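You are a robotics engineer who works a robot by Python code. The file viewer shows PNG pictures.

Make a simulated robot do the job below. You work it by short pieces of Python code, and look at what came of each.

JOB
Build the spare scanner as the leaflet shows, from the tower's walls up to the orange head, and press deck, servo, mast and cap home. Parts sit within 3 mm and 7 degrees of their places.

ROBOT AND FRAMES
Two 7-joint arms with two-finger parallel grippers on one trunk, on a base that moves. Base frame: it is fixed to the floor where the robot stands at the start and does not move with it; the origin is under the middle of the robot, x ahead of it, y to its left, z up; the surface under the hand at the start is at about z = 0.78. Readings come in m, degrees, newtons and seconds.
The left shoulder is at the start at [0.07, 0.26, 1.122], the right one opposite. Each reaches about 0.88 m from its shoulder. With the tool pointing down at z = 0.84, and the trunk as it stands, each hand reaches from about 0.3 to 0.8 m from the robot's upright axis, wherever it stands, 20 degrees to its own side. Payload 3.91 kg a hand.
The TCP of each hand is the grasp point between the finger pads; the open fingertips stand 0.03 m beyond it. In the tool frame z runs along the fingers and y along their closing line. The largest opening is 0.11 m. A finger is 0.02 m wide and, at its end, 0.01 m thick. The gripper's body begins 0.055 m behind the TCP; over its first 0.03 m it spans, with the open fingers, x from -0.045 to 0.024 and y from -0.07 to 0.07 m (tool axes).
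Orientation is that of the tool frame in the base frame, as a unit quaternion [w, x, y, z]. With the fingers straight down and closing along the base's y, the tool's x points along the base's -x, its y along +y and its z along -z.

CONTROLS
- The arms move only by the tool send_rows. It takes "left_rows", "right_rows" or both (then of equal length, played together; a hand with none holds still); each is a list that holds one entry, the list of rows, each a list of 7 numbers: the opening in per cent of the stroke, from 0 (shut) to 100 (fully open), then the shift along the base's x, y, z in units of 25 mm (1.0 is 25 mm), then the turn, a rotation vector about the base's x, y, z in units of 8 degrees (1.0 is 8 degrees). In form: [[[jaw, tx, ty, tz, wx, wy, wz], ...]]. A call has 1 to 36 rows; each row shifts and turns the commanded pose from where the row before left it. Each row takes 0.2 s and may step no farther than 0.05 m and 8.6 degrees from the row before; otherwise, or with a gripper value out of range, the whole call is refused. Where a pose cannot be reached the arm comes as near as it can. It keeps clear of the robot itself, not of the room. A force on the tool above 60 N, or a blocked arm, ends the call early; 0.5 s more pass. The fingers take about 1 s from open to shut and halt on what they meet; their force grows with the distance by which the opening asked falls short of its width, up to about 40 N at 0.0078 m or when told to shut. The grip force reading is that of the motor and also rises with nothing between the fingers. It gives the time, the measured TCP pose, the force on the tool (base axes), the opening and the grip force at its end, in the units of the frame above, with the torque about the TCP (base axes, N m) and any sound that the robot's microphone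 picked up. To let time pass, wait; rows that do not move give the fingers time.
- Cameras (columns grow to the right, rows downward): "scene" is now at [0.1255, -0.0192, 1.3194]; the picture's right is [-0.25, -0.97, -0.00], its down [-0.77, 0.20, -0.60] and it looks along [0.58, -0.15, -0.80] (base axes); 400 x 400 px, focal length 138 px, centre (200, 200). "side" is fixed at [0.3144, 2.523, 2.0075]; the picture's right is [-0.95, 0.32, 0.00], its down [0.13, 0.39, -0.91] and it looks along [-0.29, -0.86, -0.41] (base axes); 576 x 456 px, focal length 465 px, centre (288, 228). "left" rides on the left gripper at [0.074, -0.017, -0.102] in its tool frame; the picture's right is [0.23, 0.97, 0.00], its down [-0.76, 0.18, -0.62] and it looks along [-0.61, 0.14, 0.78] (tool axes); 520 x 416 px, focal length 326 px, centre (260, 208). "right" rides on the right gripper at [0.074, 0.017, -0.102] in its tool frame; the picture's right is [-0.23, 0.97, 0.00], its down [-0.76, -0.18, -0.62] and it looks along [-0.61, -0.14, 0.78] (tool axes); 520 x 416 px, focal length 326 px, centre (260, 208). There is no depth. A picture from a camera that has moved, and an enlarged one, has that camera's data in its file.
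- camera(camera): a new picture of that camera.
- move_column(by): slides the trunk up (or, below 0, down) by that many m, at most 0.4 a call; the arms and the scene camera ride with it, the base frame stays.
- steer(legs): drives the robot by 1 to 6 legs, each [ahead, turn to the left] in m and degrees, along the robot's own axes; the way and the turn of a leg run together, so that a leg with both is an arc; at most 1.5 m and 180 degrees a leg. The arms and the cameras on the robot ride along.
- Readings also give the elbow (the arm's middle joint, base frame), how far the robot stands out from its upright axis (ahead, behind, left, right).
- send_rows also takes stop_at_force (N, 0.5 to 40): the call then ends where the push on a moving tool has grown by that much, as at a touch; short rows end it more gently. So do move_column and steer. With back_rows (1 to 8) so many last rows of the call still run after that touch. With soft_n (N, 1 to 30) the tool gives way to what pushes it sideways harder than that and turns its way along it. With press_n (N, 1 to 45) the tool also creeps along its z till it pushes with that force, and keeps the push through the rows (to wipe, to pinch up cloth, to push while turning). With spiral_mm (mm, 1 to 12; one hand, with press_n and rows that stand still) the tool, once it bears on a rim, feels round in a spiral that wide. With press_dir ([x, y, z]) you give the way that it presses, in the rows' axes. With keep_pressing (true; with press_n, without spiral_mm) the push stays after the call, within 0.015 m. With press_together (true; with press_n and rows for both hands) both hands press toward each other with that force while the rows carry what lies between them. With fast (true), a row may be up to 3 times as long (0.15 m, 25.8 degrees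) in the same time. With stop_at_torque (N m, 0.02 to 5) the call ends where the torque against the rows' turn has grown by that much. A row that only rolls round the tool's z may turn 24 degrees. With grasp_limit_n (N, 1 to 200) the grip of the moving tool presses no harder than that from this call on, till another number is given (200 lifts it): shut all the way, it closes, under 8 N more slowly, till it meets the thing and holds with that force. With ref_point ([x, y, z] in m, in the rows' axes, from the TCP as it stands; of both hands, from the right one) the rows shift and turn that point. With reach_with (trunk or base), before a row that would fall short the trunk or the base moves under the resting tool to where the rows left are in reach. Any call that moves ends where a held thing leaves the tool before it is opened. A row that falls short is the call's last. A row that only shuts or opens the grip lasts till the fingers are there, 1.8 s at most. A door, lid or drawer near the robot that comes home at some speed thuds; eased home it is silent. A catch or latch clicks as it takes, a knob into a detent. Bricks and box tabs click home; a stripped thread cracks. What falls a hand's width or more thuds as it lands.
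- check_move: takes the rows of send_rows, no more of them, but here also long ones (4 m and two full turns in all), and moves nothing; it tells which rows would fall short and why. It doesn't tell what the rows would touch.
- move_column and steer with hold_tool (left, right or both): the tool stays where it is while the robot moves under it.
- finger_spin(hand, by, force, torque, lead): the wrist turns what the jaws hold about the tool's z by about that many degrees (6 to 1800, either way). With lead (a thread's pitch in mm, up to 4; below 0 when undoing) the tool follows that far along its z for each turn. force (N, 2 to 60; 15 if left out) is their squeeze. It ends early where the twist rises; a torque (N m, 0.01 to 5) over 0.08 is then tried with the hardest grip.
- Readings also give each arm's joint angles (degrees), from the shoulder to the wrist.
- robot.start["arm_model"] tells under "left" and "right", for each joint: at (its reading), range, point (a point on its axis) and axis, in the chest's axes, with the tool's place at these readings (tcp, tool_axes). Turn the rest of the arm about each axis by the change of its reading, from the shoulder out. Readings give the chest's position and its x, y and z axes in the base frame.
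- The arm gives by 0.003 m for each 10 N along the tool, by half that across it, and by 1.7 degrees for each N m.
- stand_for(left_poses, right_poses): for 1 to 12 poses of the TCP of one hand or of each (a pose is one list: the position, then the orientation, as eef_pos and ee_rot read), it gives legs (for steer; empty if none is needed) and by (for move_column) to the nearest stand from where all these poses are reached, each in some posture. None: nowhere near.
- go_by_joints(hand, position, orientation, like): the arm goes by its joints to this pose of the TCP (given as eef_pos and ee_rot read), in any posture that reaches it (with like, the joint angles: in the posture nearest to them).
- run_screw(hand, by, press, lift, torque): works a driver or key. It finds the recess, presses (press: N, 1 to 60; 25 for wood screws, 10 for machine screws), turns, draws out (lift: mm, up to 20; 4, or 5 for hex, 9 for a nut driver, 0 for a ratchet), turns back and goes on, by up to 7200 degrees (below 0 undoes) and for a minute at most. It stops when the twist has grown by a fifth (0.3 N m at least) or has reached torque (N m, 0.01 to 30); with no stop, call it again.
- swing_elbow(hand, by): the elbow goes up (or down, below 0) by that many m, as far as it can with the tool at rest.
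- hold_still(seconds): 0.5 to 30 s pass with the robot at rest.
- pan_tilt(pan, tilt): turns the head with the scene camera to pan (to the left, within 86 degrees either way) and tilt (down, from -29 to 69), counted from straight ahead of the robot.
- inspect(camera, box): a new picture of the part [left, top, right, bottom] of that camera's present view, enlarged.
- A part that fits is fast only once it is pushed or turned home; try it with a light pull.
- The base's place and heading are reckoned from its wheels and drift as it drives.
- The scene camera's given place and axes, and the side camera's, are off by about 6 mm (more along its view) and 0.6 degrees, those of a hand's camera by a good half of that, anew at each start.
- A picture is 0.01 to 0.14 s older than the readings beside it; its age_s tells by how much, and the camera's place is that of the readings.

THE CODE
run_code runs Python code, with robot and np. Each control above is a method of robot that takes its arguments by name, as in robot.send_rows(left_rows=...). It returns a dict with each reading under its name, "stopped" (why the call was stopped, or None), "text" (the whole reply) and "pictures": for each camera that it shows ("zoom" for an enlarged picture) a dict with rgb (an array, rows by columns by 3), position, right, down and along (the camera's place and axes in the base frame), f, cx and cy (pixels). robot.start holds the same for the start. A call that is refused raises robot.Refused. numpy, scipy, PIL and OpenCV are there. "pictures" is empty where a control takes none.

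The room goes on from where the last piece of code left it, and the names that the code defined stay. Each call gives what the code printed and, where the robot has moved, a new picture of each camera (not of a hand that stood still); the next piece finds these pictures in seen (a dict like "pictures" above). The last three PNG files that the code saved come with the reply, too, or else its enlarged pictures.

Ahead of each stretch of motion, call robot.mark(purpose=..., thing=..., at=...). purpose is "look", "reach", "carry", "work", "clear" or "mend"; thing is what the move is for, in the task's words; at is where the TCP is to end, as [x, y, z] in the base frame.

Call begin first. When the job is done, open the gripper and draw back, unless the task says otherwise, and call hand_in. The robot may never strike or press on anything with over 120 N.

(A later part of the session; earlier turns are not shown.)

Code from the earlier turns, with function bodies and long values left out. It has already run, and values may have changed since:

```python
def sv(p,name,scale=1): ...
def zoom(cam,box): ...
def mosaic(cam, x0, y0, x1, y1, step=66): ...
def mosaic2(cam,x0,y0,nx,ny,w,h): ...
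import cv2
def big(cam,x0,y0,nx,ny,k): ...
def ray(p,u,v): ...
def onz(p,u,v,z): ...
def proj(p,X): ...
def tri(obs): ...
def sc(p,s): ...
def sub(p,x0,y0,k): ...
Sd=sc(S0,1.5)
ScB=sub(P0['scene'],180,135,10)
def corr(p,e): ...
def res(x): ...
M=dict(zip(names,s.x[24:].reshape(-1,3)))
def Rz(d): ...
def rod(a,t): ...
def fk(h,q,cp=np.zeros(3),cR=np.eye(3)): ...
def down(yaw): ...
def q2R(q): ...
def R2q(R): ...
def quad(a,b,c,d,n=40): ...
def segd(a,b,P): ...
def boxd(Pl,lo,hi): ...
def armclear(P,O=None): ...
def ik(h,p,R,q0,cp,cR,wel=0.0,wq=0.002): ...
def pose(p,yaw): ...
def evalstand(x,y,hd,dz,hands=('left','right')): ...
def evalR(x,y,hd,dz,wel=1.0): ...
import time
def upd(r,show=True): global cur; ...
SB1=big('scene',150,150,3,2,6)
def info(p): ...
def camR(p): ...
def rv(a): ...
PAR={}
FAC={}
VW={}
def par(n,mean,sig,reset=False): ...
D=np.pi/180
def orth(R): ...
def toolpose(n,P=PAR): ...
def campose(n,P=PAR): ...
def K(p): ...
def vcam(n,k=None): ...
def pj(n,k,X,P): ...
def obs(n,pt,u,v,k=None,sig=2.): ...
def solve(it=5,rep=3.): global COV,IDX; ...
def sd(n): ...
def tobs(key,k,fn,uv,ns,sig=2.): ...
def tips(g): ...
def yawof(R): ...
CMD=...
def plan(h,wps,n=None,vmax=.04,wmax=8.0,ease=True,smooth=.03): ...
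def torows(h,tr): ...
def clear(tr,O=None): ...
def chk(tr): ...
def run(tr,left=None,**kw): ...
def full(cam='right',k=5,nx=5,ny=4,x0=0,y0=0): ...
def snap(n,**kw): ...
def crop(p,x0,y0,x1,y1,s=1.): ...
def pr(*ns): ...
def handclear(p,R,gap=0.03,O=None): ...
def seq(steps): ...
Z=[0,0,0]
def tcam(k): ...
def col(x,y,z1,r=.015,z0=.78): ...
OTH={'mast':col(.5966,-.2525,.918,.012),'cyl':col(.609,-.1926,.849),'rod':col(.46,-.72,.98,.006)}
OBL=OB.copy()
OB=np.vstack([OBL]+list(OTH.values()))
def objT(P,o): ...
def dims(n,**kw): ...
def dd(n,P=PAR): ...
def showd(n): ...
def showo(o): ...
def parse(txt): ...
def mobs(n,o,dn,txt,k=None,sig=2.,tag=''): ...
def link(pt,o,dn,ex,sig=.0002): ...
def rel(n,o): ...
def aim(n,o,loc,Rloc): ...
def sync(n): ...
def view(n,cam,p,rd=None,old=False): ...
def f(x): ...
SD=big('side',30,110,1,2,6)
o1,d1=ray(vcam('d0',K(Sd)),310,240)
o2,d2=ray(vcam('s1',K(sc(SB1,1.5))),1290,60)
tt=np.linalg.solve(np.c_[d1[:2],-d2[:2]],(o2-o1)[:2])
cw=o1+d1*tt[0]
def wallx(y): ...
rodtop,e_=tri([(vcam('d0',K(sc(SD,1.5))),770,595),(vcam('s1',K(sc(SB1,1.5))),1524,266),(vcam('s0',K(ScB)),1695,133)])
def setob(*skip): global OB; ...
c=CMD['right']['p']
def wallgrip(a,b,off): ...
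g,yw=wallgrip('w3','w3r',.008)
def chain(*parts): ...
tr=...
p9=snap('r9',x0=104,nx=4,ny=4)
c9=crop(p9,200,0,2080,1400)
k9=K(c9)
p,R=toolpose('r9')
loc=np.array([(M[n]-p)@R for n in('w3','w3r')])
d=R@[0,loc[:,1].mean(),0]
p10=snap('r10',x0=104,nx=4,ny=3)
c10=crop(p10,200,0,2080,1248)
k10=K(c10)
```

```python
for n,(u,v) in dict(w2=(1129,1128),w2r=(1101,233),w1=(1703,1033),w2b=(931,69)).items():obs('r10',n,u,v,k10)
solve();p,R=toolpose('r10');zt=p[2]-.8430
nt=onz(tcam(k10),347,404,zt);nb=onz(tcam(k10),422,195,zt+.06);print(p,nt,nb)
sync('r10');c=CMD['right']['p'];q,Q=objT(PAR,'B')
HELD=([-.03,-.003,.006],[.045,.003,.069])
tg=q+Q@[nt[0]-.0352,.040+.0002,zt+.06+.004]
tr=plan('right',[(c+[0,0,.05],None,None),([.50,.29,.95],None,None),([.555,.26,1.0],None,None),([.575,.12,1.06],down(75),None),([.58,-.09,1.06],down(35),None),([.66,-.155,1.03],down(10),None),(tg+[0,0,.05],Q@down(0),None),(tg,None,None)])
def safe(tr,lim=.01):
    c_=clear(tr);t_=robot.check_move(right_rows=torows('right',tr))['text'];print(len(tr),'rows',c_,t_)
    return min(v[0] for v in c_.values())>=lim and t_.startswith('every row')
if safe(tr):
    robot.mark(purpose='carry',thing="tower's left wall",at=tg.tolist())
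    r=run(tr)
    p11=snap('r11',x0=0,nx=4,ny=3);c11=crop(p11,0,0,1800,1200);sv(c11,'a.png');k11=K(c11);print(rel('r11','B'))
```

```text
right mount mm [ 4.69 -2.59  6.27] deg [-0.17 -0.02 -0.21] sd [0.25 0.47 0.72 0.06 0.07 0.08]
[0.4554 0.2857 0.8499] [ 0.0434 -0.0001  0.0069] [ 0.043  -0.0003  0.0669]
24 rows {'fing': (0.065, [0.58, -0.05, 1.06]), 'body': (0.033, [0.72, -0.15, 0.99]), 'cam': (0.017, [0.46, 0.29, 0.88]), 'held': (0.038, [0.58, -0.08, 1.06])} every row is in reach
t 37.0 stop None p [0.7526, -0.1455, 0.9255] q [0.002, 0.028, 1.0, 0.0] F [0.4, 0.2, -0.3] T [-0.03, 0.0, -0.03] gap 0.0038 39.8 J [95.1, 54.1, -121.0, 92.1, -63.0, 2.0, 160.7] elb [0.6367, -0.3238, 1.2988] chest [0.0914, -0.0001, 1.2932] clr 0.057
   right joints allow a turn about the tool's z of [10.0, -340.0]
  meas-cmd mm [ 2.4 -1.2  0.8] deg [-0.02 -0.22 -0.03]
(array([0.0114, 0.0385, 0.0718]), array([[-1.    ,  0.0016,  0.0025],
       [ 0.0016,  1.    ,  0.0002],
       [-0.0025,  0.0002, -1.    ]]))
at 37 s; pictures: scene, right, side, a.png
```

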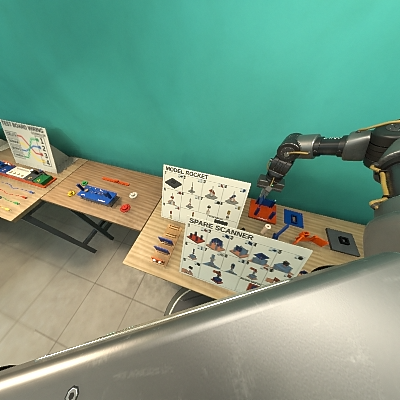

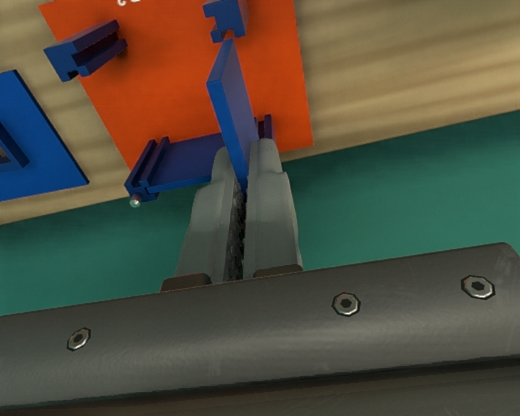

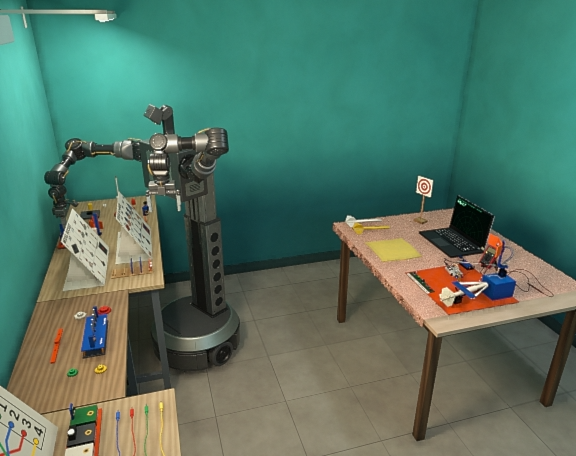

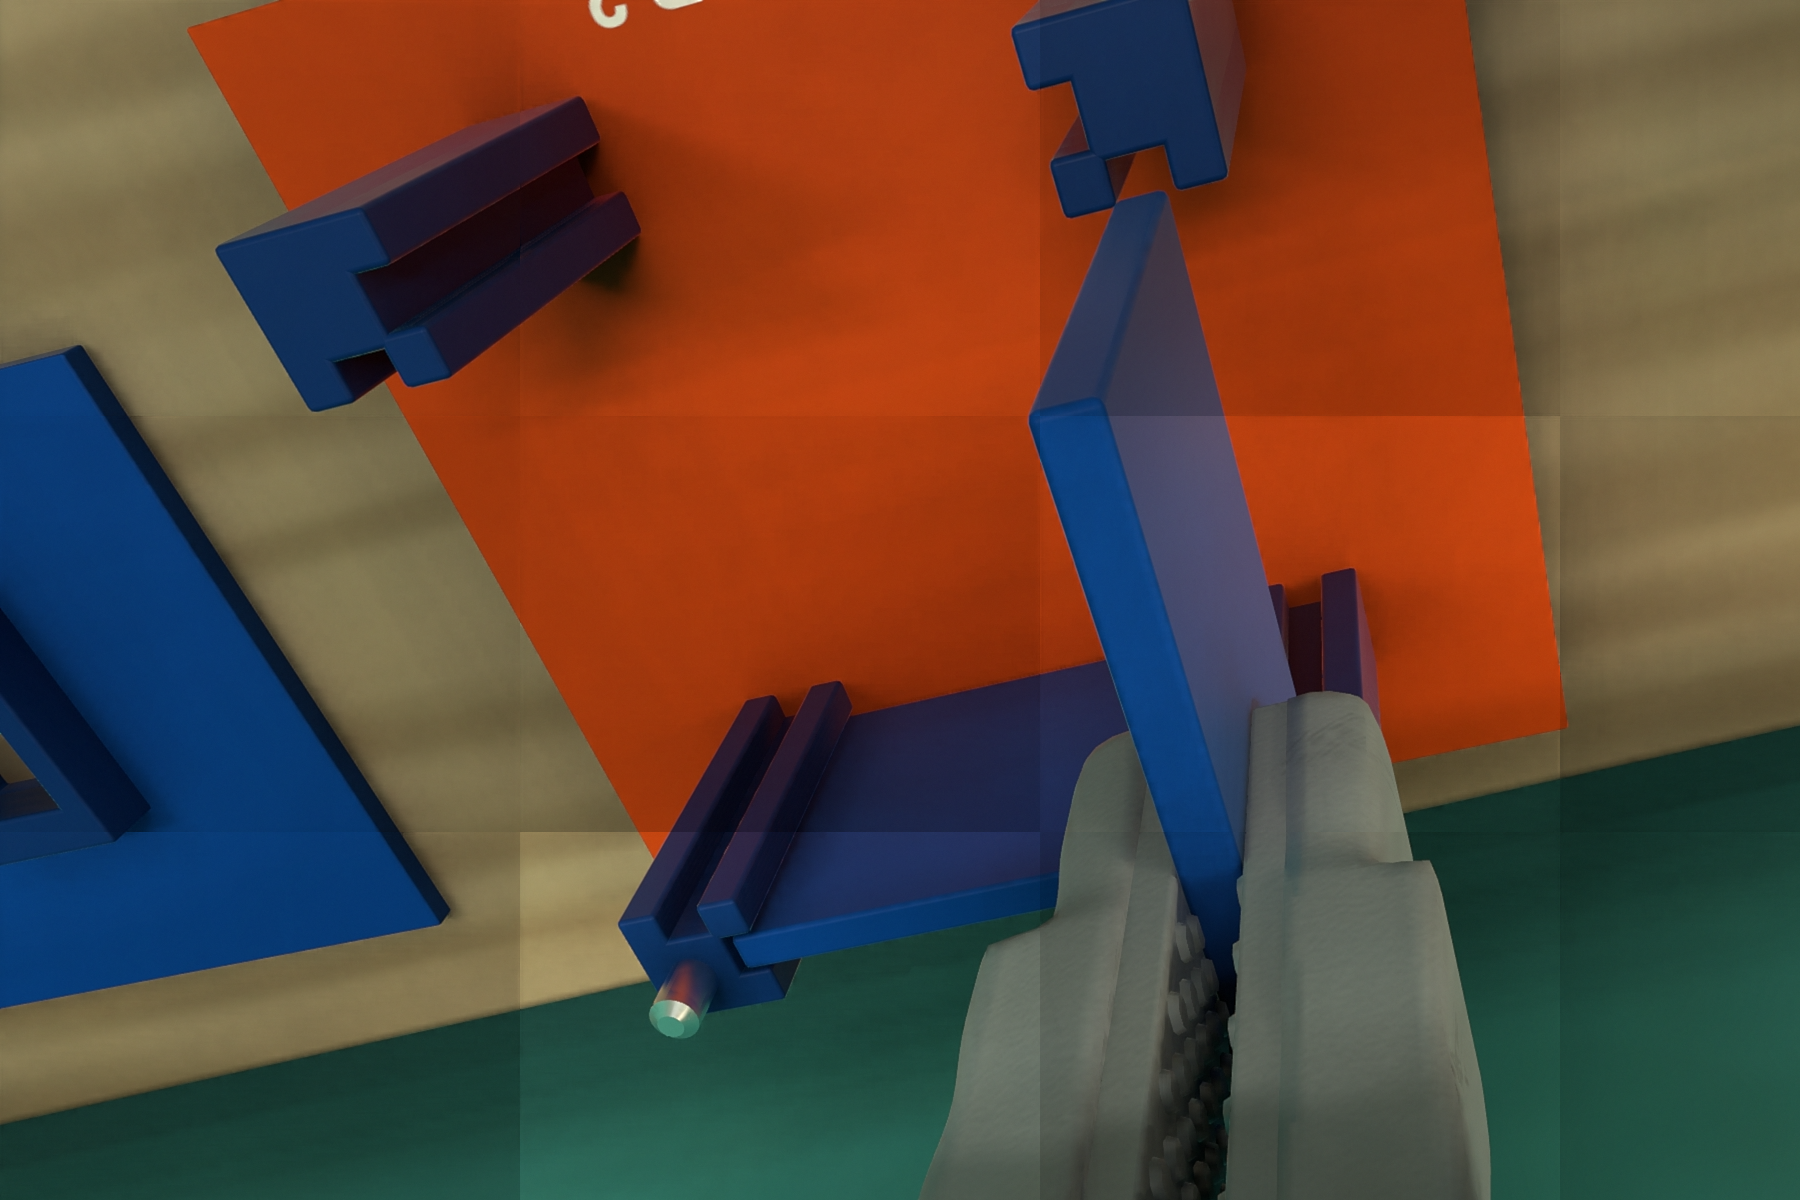

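```python
mobs('r11','B','dB','''-a,b,0:1011,28;-g-w,b,0:1029,91;-g-w,d,0:1072,81;-g+w,b,0:1049,160;-b,b,0:1067,219;-b,g+w,0:1178,191;-b,a,0:1228,178;-d,g+w,0:1165,144;-d,g-w,0:1104,160
-a,-a,0:214,248;-a,-b,0:362,208;-g-w,-b,0:390,264;-g-w,-d,0:355,273;-g+w,-b,0:423,326;-b,-b,0:450,378;-b,-g+w,0:408,388;-b,-g-w,0:355,402;-b,-a,0:311,413;-a,-b,-h:582,96;-g+w,-b,-h:624,191;-b,-b,-h:641,233
b,-a,0:617,924;b,-g-w,0:654,917;b,-g+w,0:696,908;b,-b,0:734,901;a,-b,0:785,998;p,-p,e:671,1027;b,-a,-h:747,700;b,-g-w,-h:775,694;b,-g+w,-h:811,686;b,-b,-h:839,680
b,g-w,-h:1283,584;b,g+w,-h:1322,574;b,a,-h:1355,567;-X,-Y,-h:188,30;X,Y,-h:1567,727''',k11)
obs('r11','dk_bl',441,924,k11);obs('r11','dk_fl',63,351,k11)
solve();showo('B');print(PAR['v_r11'])
def wallrep(n,k,uvb,zb):
    t,Q_=rel(n,'B');nb=onz(tcam(k),*uvb,zb);a=(t+Q_@nb);b=(t+Q_@(nb-[.0702,0,0]))
    print('tcp',t*1e3,'near bottom',a*1e3,'far',b*1e3,'mid',(a+b)*500,'toolz',Q_[:,2]);return (a+b)/2,a,b
m_,a_,b_=wallrep('r11',k11,(1142,195),zt+.06)
```

```text
right mount mm [ 4.76 -2.67  5.48] deg [-0.18 -0.05 -0.23] sd [0.23 0.46 0.69 0.05 0.07 0.08]
B [ 0.74   -0.1848  0.8541] yaw,tilt [-3.2   0.01 -0.02] sd [0.33 0.32 0.84 0.1  0.04 0.04]
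[-0.0012  0.0012  0.0006  0.      0.0006  0.0001]
tcp [ 9.9105 40.4737 72.0208] near bottom [-33.3807  40.2752   5.0464] far [36.8192 40.193   5.1651] mid [ 1.7192 40.2341  5.1058] toolz [ 0.0017  0.0002 -1.    ]
at 37 s; pictures: none, as the robot has not moved
```

```python
def insert_steps(d,gap,depth,rot=(0,0,0),extra=.001,fast=.005):
    """d: lateral correction, gap: air under the part, depth: way inside"""
    s_=[];a=max(gap-.002,.0006)
    s_.append((np.array(d)+[0,0,-a*.6],None,rot));s_.append(([0,0,-a*.4],None))
    left=gap-a+depth+extra
    for st_ in[.0012]*4+[.003]:
        if left>.005+st_:s_.append(([0,0,-st_],None));left-=st_
    tail=[.002,.001,.001,.001];mid=left-sum(tail)
    if mid>0:
        n=int(np.ceil(mid/fast));s_+=[([0,0,-mid/n],None)]*n+[([0,0,-t],None) for t in tail]
    else:s_+=[([0,0,-left/4],None)]*4
    return seq(s_)
sync('r11');q,Q=objT(PAR,'B')
tr=insert_steps(Q@[-m_[0],.04-m_[1],0],m_[2],.06,rot=(0,.08,.06))
robot.mark(purpose='carry',thing="tower's left wall",at=tr[-1][0].tolist())
r=run(tr,stop_at_force=4)
p12=snap('r12',x0=0,nx=4,ny=3);c12=crop(p12,0,0,1800,1248);sv(c12,'a.png');k12=K(c12);print(rel('r12','B'))
```

```text
t 38.9 stop stopped in row 7 (right hand): the force on the tool changed by as much as was asked; the commanded pose now lies on the row's line, as far along as the tool got p [0.7492, -0.1447, 0.9181] q [0.002, 0.028, 1.0, 0.0] F [0.6, -0.3, -0.3] T [-0.01, -0.01, -0.04] gap 0.0038 39.7 J [94.1, 54.0, -120.9, 92.1, -62.3, 1.3, 160.9] elb [0.6384, -0.321, 1.2942] chest [0.0913, -0.0002, 1.2931] clr 0.058
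   right joints allow a turn about the tool's z of [10.0, -340.0]
   stopped in row 7 (right hand) the force on the tool changed by as much as was asked; the commanded pose now lies on the row's line, as far along as the tool got
  meas-cmd mm [-1.2  0.4 58. ] deg [-0.03 -0.19 -0.  ]
  STOPPED, command reset
(array([0.0077, 0.0405, 0.0647]), array([[-1.    ,  0.0004,  0.0025],
       [ 0.0004,  1.    , -0.0009],
       [-0.0025, -0.0009, -1.    ]]))
at 39 s; pictures: scene, right, side, a.png
```

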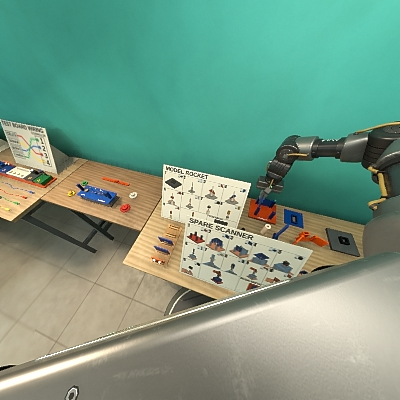

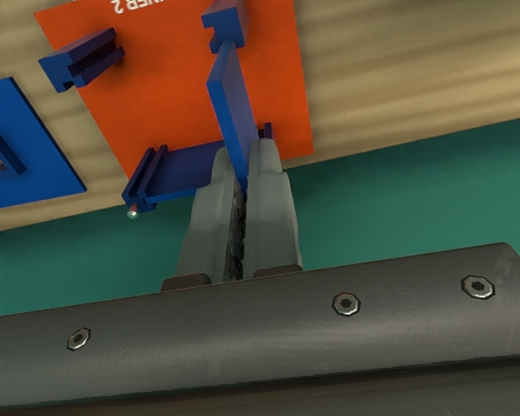

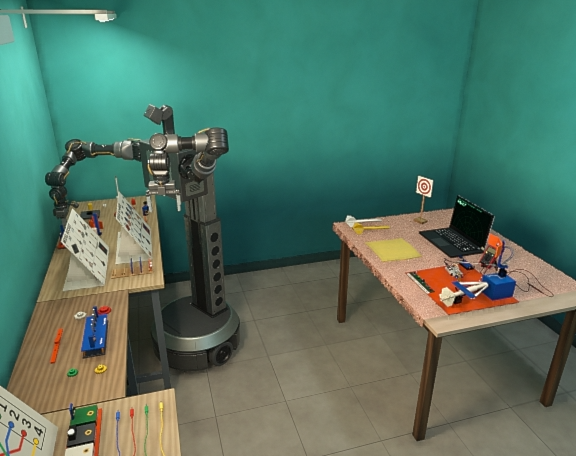

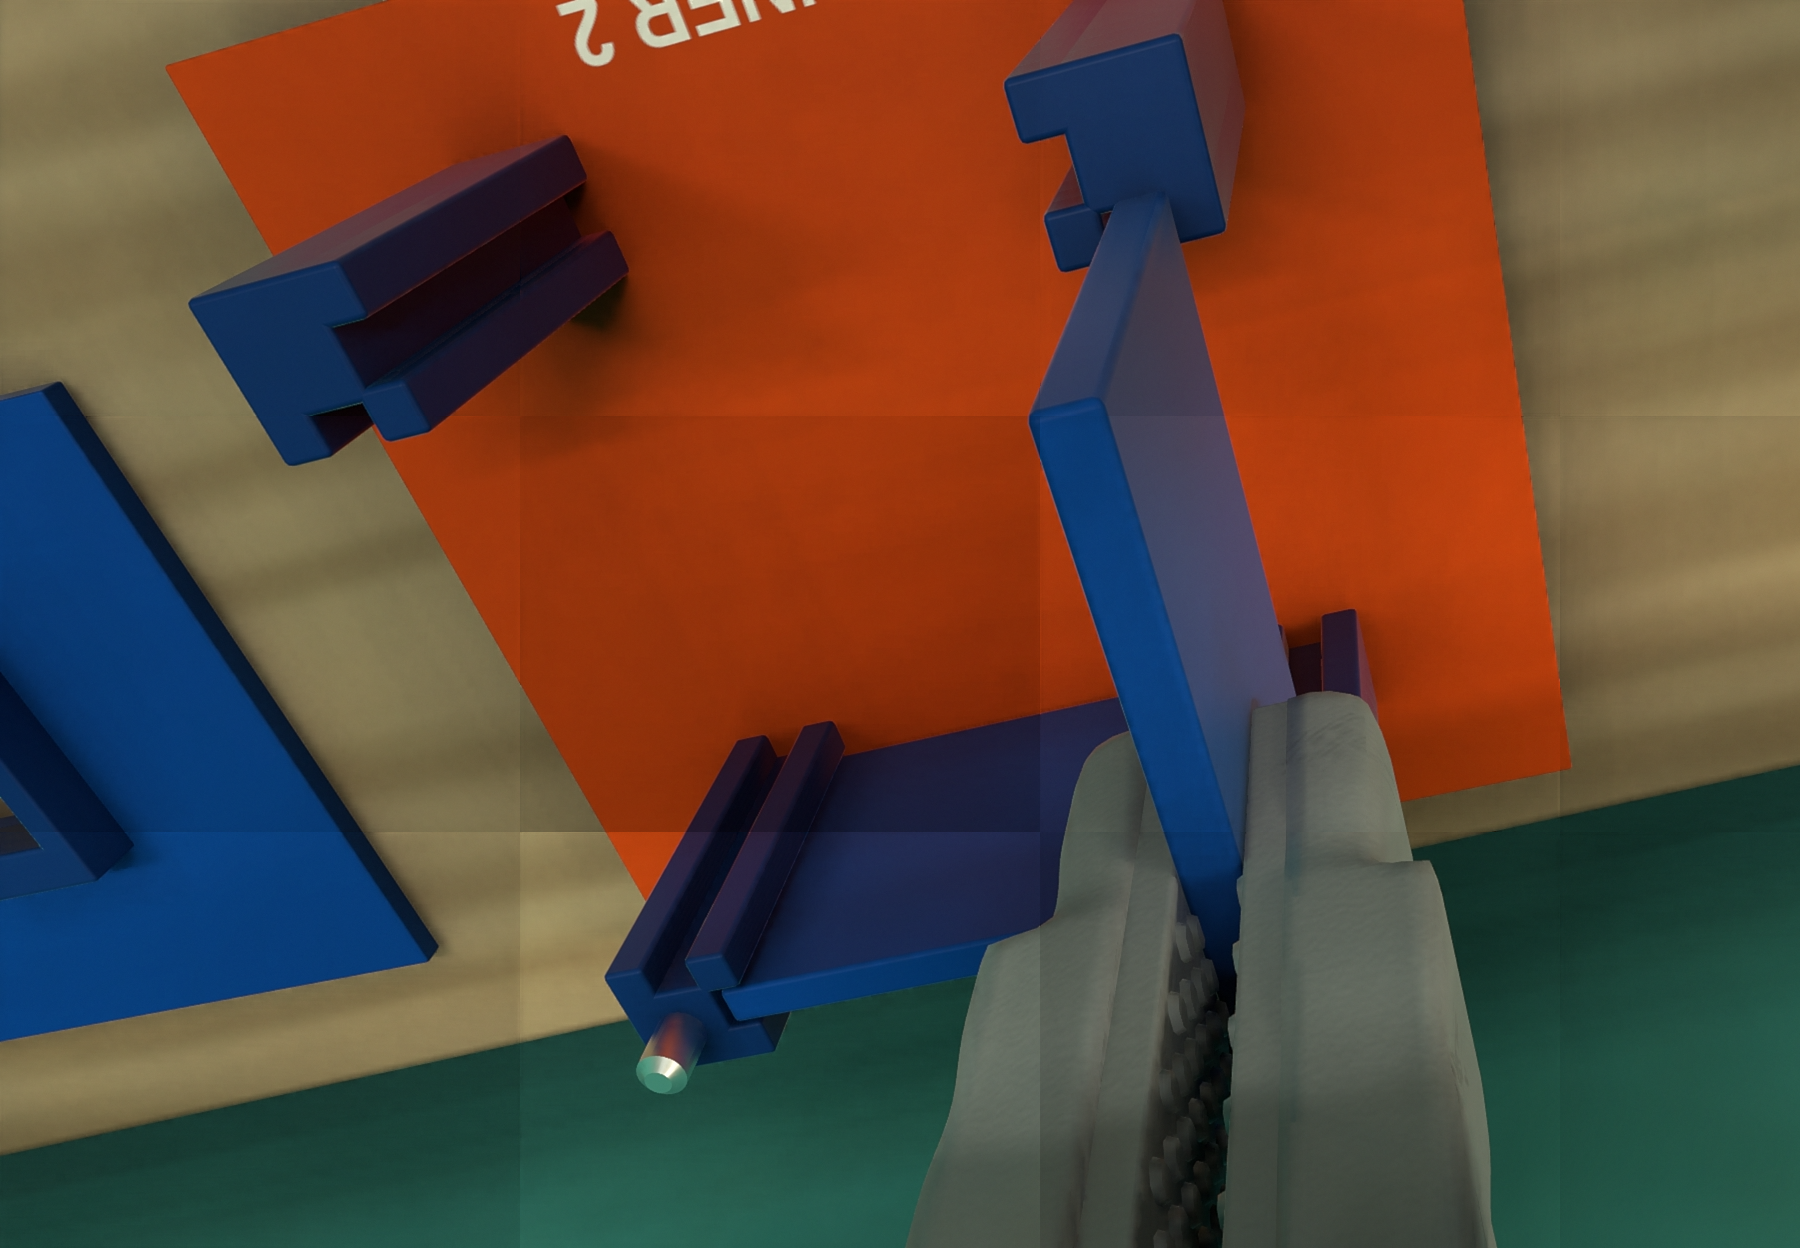

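```python
from scipy.ndimage import map_coordinates
def bx(x0,x1,y0,y1,z0,z1,yaw=0,at=(0,0,0)):
    lo=np.minimum([x0,y0,z0],[x1,y1,z1])/1e3;hi=np.maximum([x0,y0,z0],[x1,y1,z1])/1e3;R=Rz(yaw)
    return (R@((lo+hi)/2)+np.array(at)/1e3,(hi-lo)/2,R)
def tf(bs,p,R):return [(R@c+p,h,R@Q_) for c,h,Q_ in bs]
def inside(bs,X):
    m=np.zeros(len(X),bool)
    for c,h,R in bs:m|=(np.abs((X-c)@R)<=h).all(1)
    return m
def edges(bs,step=.002,solid=()):
    X=[];T=[]
    for c,h,R in bs:
        for a in range(3):
            b,d=(a+1)%3,(a+2)%3
            if h[a]<.0012:continue
            L=h[a]-.0012;ts=np.linspace(-L,L,max(2,int(2*L/(step if L<.012 else 2*step))+1))
            for sb in(-1,1):
                for sd_ in(-1,1):
                    P_=np.zeros((len(ts),3));P_[:,a]=ts;P_[:,b]=sb*h[b];P_[:,d]=sd_*h[d];W=P_@R.T+c
                    cnt=sum(inside(list(bs)+list(solid),W+.00015*(i*R[:,b]+j*R[:,d])).astype(int) for i in(-1,1) for j in(-1,1))
                    ok=(cnt==1)|(cnt==3);X+=list(W[ok]);T+=[R[:,a]]*int(ok.sum())
    return np.array(X),np.array(T)
def blocked(bs,o,X,grow):
    m=np.zeros(len(X),bool);Ln=np.linalg.norm(X-o,axis=1)
    for c,h,R in bs:
        oo=(o-c)@R;d=(X-o)@R;d[np.abs(d)<1e-12]=1e-12
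        t1=(-(h+grow)-oo)/d;t2=((h+grow)-oo)/d;tn=np.minimum(t1,t2).max(1);tx=np.maximum(t1,t2).min(1)
        m|=(tn<tx)&(tn<1-.0003/Ln)&(tx>0)
    return m
def handboxes(gap):
    g=gap*500;o=[bx(-47,26,-72,72,-70,-53)]
    for s_ in(-1,1):o+=[bx(-10,10,s_*g,s_*(g+10.5),8,30),bx(-11,11,s_*g,s_*(g+15),-55,12)]
    return o
def prep(p):
    if 'flt' not in p:
        im=p['rgb'].astype(np.float32);p['flt']=cv2.GaussianBlur(np.sqrt(im+8)*16,(0,0),1.2)
    return p['flt']
def match(pic,uv,nrm,N,thr=1.2):
    F=prep(pic);s_=np.arange(-N-1,N+2);tg=np.c_[-nrm[:,1],nrm[:,0]]
    G=uv[:,None,None,:]+s_[None,:,None,None]*nrm[:,None,None,:]+np.array([-4,-2,0,2,4])[None,None,:,None]*tg[:,None,None,:]-.5
    V=np.stack([map_coordinates(F[...,c],[G[...,1],G[...,0]],order=1,mode='nearest').mean(2) for c in range(3)],-1)
    g=np.linalg.norm(V[:,2:]-V[:,:-2],axis=-1)/2;s_=s_[1:-1]
    Gc=G[:,1:-1,2]+.5
    seam=((np.abs((Gc[...,0]+260)%520-260)<3)&(np.abs(nrm[:,:1])>.8))|((np.abs((Gc[...,1]+208)%416-208)<3)&(np.abs(nrm[:,1:])>.8))
    pk=np.zeros_like(g,bool);pk[:,1:-1]=(g[:,1:-1]>=g[:,2:])&(g[:,1:-1]>=g[:,:-2])
    sc_=np.where(pk&~seam&(g>thr),np.sqrt(g)*np.exp(-.5*(s_/(N*.9))**2),0);i=sc_.argmax(1);ar=np.arange(len(uv));ok=sc_[ar,i]>0
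    i=np.clip(i,1,len(s_)-2);a,b,c=g[ar,i-1],g[ar,i],g[ar,i+1]
    off=s_[i]+np.clip(.5*(a-c)/np.minimum(a-2*b+c,-1e-6),-.5,.5)
    return uv+nrm*off[:,None],ok
def efit(cam,pic,bs,p,R,occ=(),solid=(),sig=(3,3,3,1,1,1),Ns=(30,18,10,6,4),thr=1.2,step=.002,keep=None):
    """fit the pose (p,R) of a box model to the edges in a picture; sig in mm and degrees"""
    X,T=edges(bs,step,solid)
    if keep is not None:m=keep(X);X,T=X[m],T[m]
    x=np.zeros(6);sg=np.array(sig,float)*np.r_[[1e-3]*3,[D]*3];Hh,Ww=pic['rgb'].shape[:2]
    def W(x,X):return X@(rv(x[3:])@R).T+p+x[:3]
    for N in Ns:
        Xw=W(x,X);o=np.array(cam['position']);uv=proj(cam,Xw)
        vis=~blocked(tf(bs,p+x[:3],rv(x[3:])@R),o,Xw,-.00005)&~blocked(occ,o,Xw,.0012)&(uv[:,0]>6)&(uv[:,0]<Ww-6)&(uv[:,1]>6)&(uv[:,1]<Hh-6)
        t=proj(cam,W(x,X+T*.001))-uv;t/=np.linalg.norm(t,axis=1)[:,None];nr=np.c_[t[:,1],-t[:,0]]
        m,ok=match(pic,uv[vis],nr[vis],N,thr);Xs,ms,ns=X[vis][ok],m[ok],nr[vis][ok]
        def fr(x):return ((proj(cam,W(x,Xs))-ms)*ns).sum(1)
        for _ in range(6):
            r0=fr(x);J=np.array([(fr(x+np.eye(6)[j]*1e-6)-r0)/1e-6 for j in range(6)]).T
            w=1/(1+(r0/max(1.5,N/4))**2)/16
            x=x-np.linalg.solve(J.T@(J*w[:,None])+np.diag(1/sg**2),J.T@(r0*w)+x/sg**2)
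    r0=fr(x);good=np.abs(r0)<3
    print('  efit vis %d ok %d good %d rms %.2f shift'%(vis.sum(),ok.sum(),good.sum(),np.sqrt((r0[good]**2).mean())),(x[:3]*1e3).round(2),(x[3:]/D).round(2))
    return dict(p=p+x[:3],R=rv(x[3:])@R,X=Xs[good],m=ms[good],n=ns[good],uv=proj(cam,W(x,X[vis])))
MOD={}
def post(sx,sy):return [bx(sx*36.05,sx*48,sy*36.05,sy*48,-60,0),bx(sx*32,sx*36.05,sy*42.9,sy*48,-60,0),bx(sx*42.9,sx*48,sy*32,sy*36.05,-60,0),bx(sx*32,sx*37.1,sy*32,sy*37.1,-60,0)]
MOD['B']=[bx(-65,65,-75,75,-66,-60)]+sum([post(i,j) for i in(-1,1) for j in(-1,1)],[])
OCC={'B':[bx(37.5,42.5,-35,35,-60,0)]+[bx(39,45,j*39,j*45,0,10) for j in(-1,1)]}
HB=[]
def track(n,o,add=True,occ=(),Ns=(30,18,10,6,4),sig=(3,3,3,.3,.3,.5),**kw):
    pt,Rt=toolpose(n);q,Q=objT(PAR,o);pic=VW[n]['pic'];k=K(pic)
    f=efit(vcam(n),pic,MOD[o],q,Q,occ=tf(handboxes(VW[n]['rd']['right_finger_gap'])+HB,pt,Rt)+tf(OCC.get(o,[]),q,Q)+list(occ),sig=sig,Ns=Ns,**kw)
    X,m,nn=f['X'],f['m'],f['n'];s_=max(2,1.5*np.sqrt(len(X)/50))
    def fac(P):
        p,R=objT(P,o);return ((pj(n,k,X@R.T+p,P)-m)*nn).sum(1)/s_
    if add:FAC[(n,o+'e')]=(fac,[o,'v_'+n,'right']+(['drift'] if VW[n]['old'] else []))
    return f
def overlay(pic,uvs,name,box=None,s=1.,gain=1.):
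    im=np.ascontiguousarray(np.clip(255*(pic['rgb']/255.)**(1/gain),0,255).astype(np.uint8))
    for uv,colr in zip(uvs,[(0,255,0),(255,255,0),(255,0,255),(0,255,255)]):
        for u,v in uv:cv2.circle(im,(int(u),int(v)),2,colr,-1)
    q=dict(pic);q['rgb']=im;sv(crop(q,*(box or (0,0,im.shape[1],im.shape[0])),s),name)
HB=[bx(43.2,-27,-2.7,2.3,6.9,66.9)]
t0=time.time();f=track('r11','B',add=False);f=track('r12','B');solve(3);print(time.time()-t0,PAR['v_r12'])
m_,a_,b_=wallrep('r12',k12,(1142,197),zt+.06)
print(toolpose('r12')[0]-toolpose('r11')[0])
overlay(p12,[f['uv']],'a.png',(100,0,1700,1150),.7)
```

```text
efit vis 385 ok 379 good 366 rms 1.14 shift [ 0.03 -0.15 -0.33] [ 0.   -0.01  0.02]
  efit vis 389 ok 374 good 359 rms 1.17 shift [ 0.77 -0.89 -0.38] [-0.08 -0.05 -0.02]
right mount mm [ 4.74 -2.65  5.27] deg [-0.17 -0.05 -0.22] sd [0.22 0.46 0.68 0.05 0.07 0.08]
0.7192299365997314 [-0.0006  0.0006  0.0003  0.0009  0.0005  0.0002]
tcp [ 7.0213 41.2215 64.8829] near bottom [-36.2116  40.9298  -2.1014] far [33.9883 40.9225 -1.9664] mid [-1.1116 40.9262 -2.0339] toolz [ 0.0019  0.0002 -1.    ]
[-0.003   0.0009 -0.007 ]
at 39 s; pictures: a.png
```

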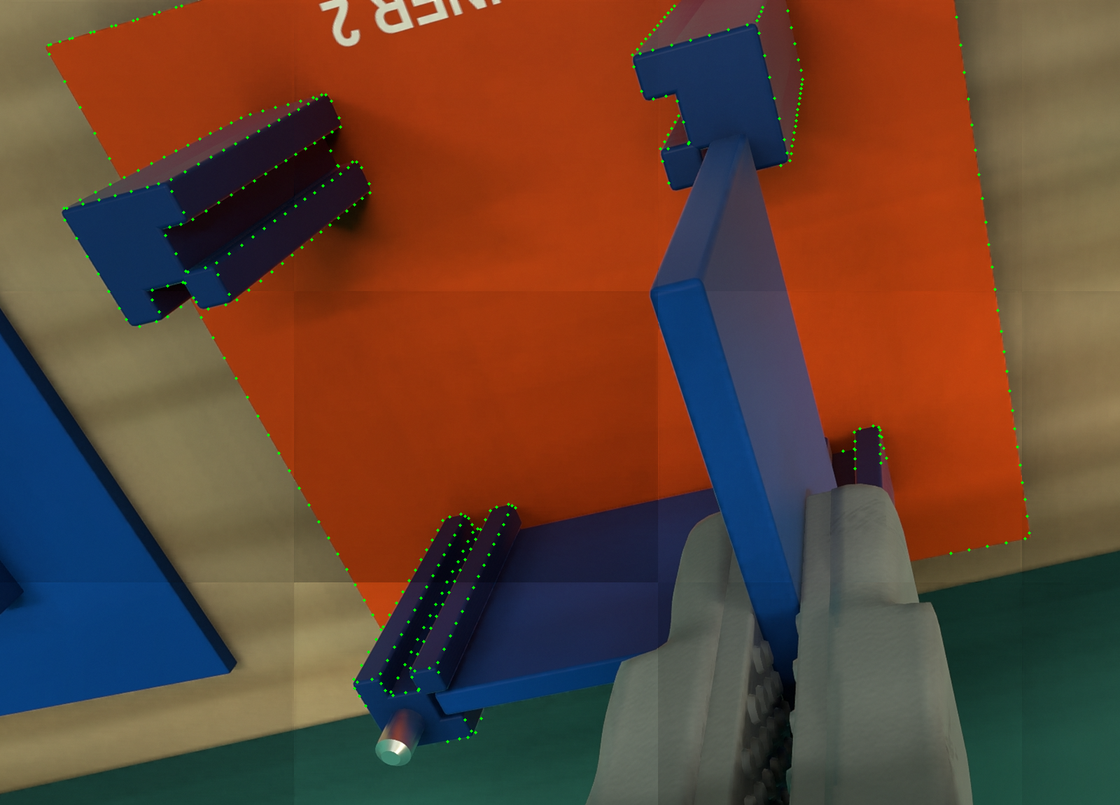

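```python
NV=[12]
def look(o,x0=0,nx=4,ny=3,**kw):
    NV[0]+=1;n='r%d'%NV[0];snap(n,x0=x0,nx=nx,ny=ny)
    global lastf,ln
    ln=n;lastf=[track(n,o_,**kw) for o_ in ([o] if isinstance(o,str) else o)];solve(3);sync(n);print('  view',n,'reading error mm',(-PAR['v_'+n][:3]*1e3).round(2));return n
zb=.0649
m_,a_,b_=wallrep('r12',k12,(1142,197),zb)
sync('r12');q,Q=objT(PAR,'B');d=Q@[-m_[0],.04-m_[1],0]
tr=seq([([0,0,.0012],None),(d,None),(Z,None)])
robot.mark(purpose='mend',thing="tower's left wall",at=tr[-1][0].tolist())
r=run(tr);n=look('B');m_,a_,b_=wallrep(n,k12,(1142,197),zb)
overlay(VW[n]['pic'],[],'a.png',(900,0,1400,450),1.5,1.3)
```

```text
tcp [ 7.0213 41.2215 64.8829] near bottom [-36.5665  41.1966  -0.101 ] far [33.6334 41.1893  0.034 ] mid [-1.4665 41.193  -0.0335] toolz [ 0.0019  0.0002 -1.    ]
t 39.6 stop None p [0.7503, -0.1449, 0.9199] q [0.001, 0.028, 1.0, 0.0] F [0.5, -0.4, -0.4] T [0.02, 0.02, 0.0] gap 0.0038 39.8 J [94.2, 54.1, -120.8, 92.1, -62.4, 1.4, 160.7] elb [0.6386, -0.3182, 1.2929] chest [0.0914, -0.0002, 1.2932] clr 0.058
   right joints allow a turn about the tool's z of [10.0, -340.0]
  meas-cmd mm [-0.4  0.6 -0.4] deg [-0.01  0.02  0.  ]
  efit vis 387 ok 373 good 354 rms 1.11 shift [ 0.37 -0.19  0.33] [-0.    0.05 -0.01]
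right mount mm [ 4.71 -2.66  5.21] deg [-0.18 -0.05 -0.22] sd [0.22 0.46 0.67 0.04 0.07 0.08]
  view r13 reading error mm [ 0.33 -0.13  0.26]
tcp [ 7.8499 40.1517 65.617 ] near bottom [-35.8055  40.1696   0.6592] far [34.3945 40.1597  0.752 ] mid [-0.7055 40.1646  0.7056] toolz [ 0.0013  0.0011 -1.    ]
at 40 s; pictures: scene, side, a.png
```

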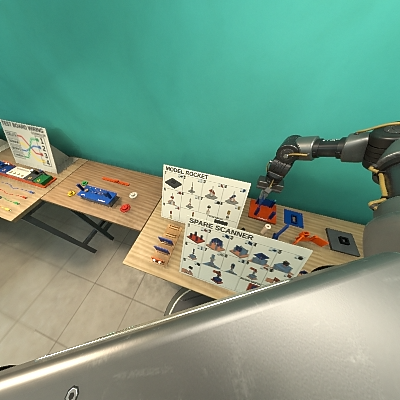

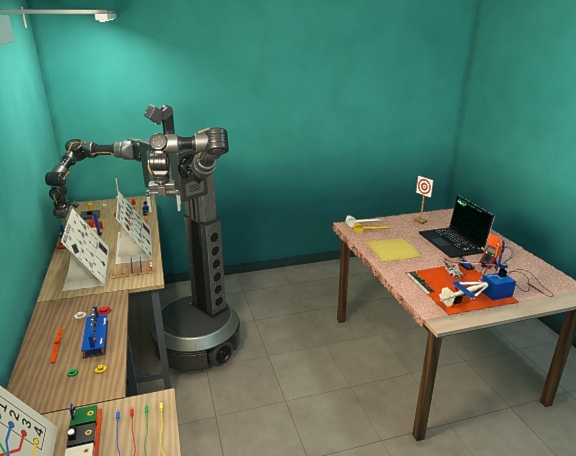

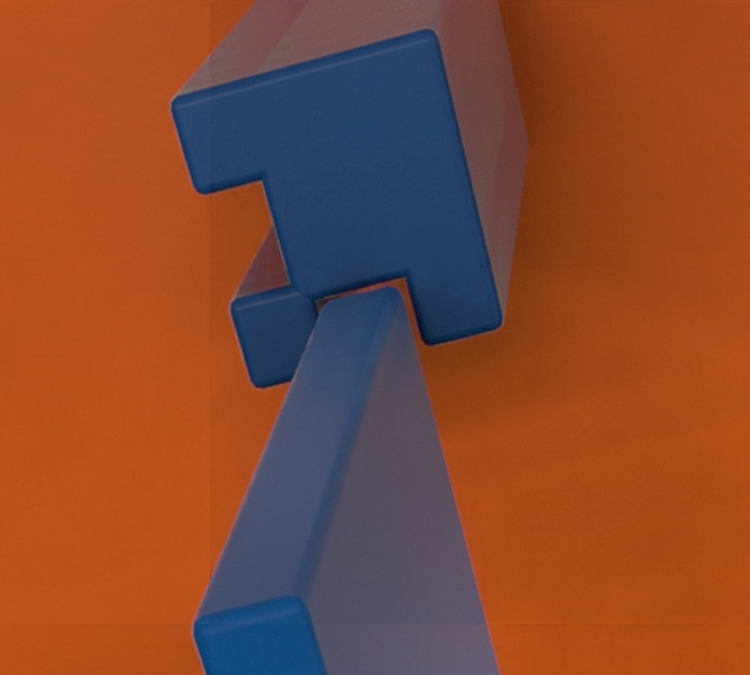

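```python
tr=insert_steps(Q@[.0004,-.0001,0],m_[2],.06,extra=.0012)
robot.mark(purpose='carry',thing="tower's left wall",at=tr[-1][0].tolist())
r=run(tr,stop_at_force=4);n=look('B');m_,a_,b_=wallrep(n,k12,(1142,197),zb)
overlay(VW[n]['pic'],[],'a.png',(300,0,1700,1248),.6,1.3)
```

```text
t 44.5 stop stopped in row 21 (right hand): the force on the tool changed by as much as was asked; the commanded pose now lies on the row's line, as far along as the tool got p [0.751, -0.1444, 0.8597] q [0.001, 0.028, 1.0, 0.0] F [-0.5, -0.7, 0.2] T [0.0, 0.02, 0.0] gap 0.0038 39.8 J [83.7, 52.1, -116.7, 85.3, -58.2, -1.3, 156.7] elb [0.6383, -0.3067, 1.2482] chest [0.0913, -0.0001, 1.2933] clr 0.053
   right joints allow a turn about the tool's z of [20.0, -340.0]
   stopped in row 21 (right hand) the force on the tool changed by as much as was asked; the commanded pose now lies on the row's line, as far along as the tool got
  meas-cmd mm [0.5 1.1 1.7] deg [-0.06 -0.02  0.01]
  STOPPED, command reset
  efit vis 305 ok 268 good 248 rms 1.31 shift [0.58 0.25 0.08] [-0.01  0.02  0.06]
right mount mm [ 4.66 -2.67  5.2 ] deg [-0.18 -0.04 -0.21] sd [0.22 0.46 0.66 0.04 0.07 0.07]
  view r14 reading error mm [0.43 0.23 0.06]
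tcp [ 8.7917 40.3322  5.6761] near bottom [-34.9529  40.339  -59.2265] far [ 35.2471  40.2589 -59.2225] mid [  0.1471  40.2989 -59.2245] toolz [ 0.0001  0.0007 -1.    ]
at 45 s; pictures: scene, right, side, a.png
```

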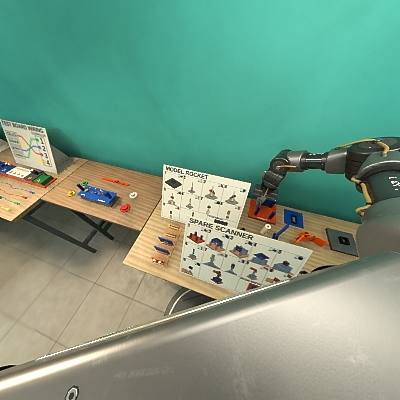

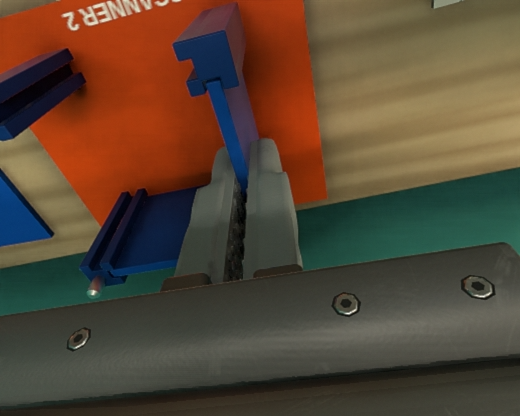

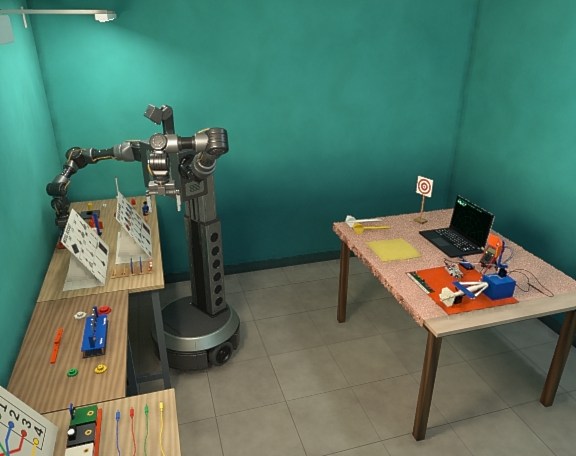

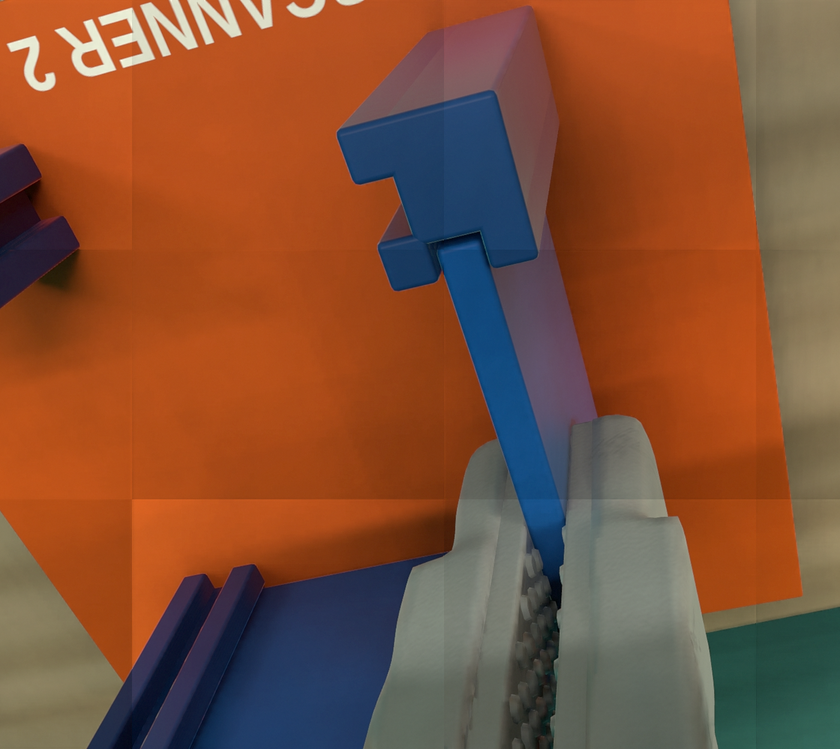

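```python
OCC['B'].append(bx(-35,35,37.5,42.5,-60,0));HELD=None;HB=[]
c=CMD['right']['p'];g,yw=wallgrip('w1','w1r',.006);yw=88.4;g[0]=.3651;print(g)
rel_=seq([(Z,.022)])
tr=chain(lambda:rel_,lambda:plan('right',[(c+[0,0,.07],None,None),([.66,-.15,1.02],down(10),None),([.58,-.09,1.06],down(35),None),([.575,.12,1.06],down(75),None),([.55,.28,1.0],down(yw),None),([.46,.30,.945],None,None),(g+[0,0,.07],None,None),(g,None,None)]))
if safe(tr):
    robot.mark(purpose='clear',thing="tower's left wall",at=c.tolist());run(tr[:1])
    robot.mark(purpose='reach',thing="tower's right wall",at=g.tolist());r=run(tr[1:])
    for o,a,b in(('W1','w1','w1r'),('W2','w2','w2r')):
        m=(M[a]+M[b])/2;par(o,[m[0],m[1],.8432,88.4*D,0,0],[.002,.002,.0007,1*D,.1*D,1*D]);MOD[o]=[bx(-35.2,35.2,-2.5,2.5,-59,0)]
    OCC['W1']=OCC['W2']=[bx(-25,25,-9,9,-59,-47)]
    n=look(['W1','W2'],x0=0,nx=5,ny=4,sig=(3,3,1,.2,1,1));showo('W1');showo('W2');print(rel(n,'W1'))
    overlay(VW[n]['pic'],[f['uv'] for f in lastf],'a.png',(300,0,2200,1400),.8)
```

```text
[0.3651 0.2868 0.8515]
28 rows {'fing': (0.056, [0.62, -0.12, 1.04]), 'body': (0.031, [0.7, -0.15, 0.98]), 'cam': (0.026, [0.49, 0.29, 0.96])} every row is in reach
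t 45.1 stop None p [0.7512, -0.1444, 0.8596] q [0.001, 0.028, 1.0, 0.0] F [0.0, -0.7, 0.6] T [0.03, -0.01, 0.01] gap 0.0217 0.0 J [83.7, 52.1, -116.7, 85.3, -58.2, -1.4, 156.7] elb [0.6383, -0.3067, 1.2482] chest [0.0915, 0.0, 1.2933] clr 0.053
   left_mean force [-0.08, 0.13, 0.15]
   right_mean force [-0.19, 0.06, 0.04]
   right joints allow a turn about the tool's z of [20.0, -340.0]
  meas-cmd mm [ 0.   0.9 -0.4] deg [-0.05 -0.09  0.05]
t 50.9 stop None p [0.3649, 0.2865, 0.8504] q [-0.001, -0.696, 0.718, -0.002] F [-0.6, -0.4, 0.0] T [0.0, -0.02, 0.04] gap 0.0217 0.0 J [78.9, -20.9, -115.7, 78.0, -66.8, -5.6, 131.7] elb [0.4894, 0.1156, 1.2125] chest [0.0903, -0.001, 1.2921] clr 0.079
   right joints allow a turn about the tool's z of [50.0, -300.0]
  meas-cmd mm [-0.2 -0.3 -1.1] deg [-0.24 -0.08 -0.18]
  efit vis 74 ok 69 good 69 rms 0.64 shift [-0.1  -0.94 -0.48] [ 0.02 -0.04  0.03]
  efit vis 64 ok 63 good 61 rms 1.31 shift [ 0.45 -1.16 -0.28] [-0.03 -0.09  0.14]
right mount mm [ 4.66 -2.28  4.56] deg [-0.19 -0.04 -0.21] sd [0.22 0.38 0.53 0.04 0.07 0.07]
  view r15 reading error mm [ 0.1  -0.13 -0.47]
W1 [0.3654 0.2802 0.8428] yaw,tilt [88.41  0.01  0.03] sd [0.58 0.6  0.59 0.14 0.09 0.13]
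W2 [0.4111 0.2787 0.8429] yaw,tilt [88.43 -0.09  0.15] sd [0.69 0.6  0.59 0.17 0.08 0.2 ]
(array([0.0068, 0.0002, 0.0088]), array([[-1.    ,  0.0032, -0.0025],
       [ 0.0032,  1.    , -0.0011],
       [ 0.0025, -0.0011, -1.    ]]))
at 51 s; pictures: scene, right, side, a.png
```

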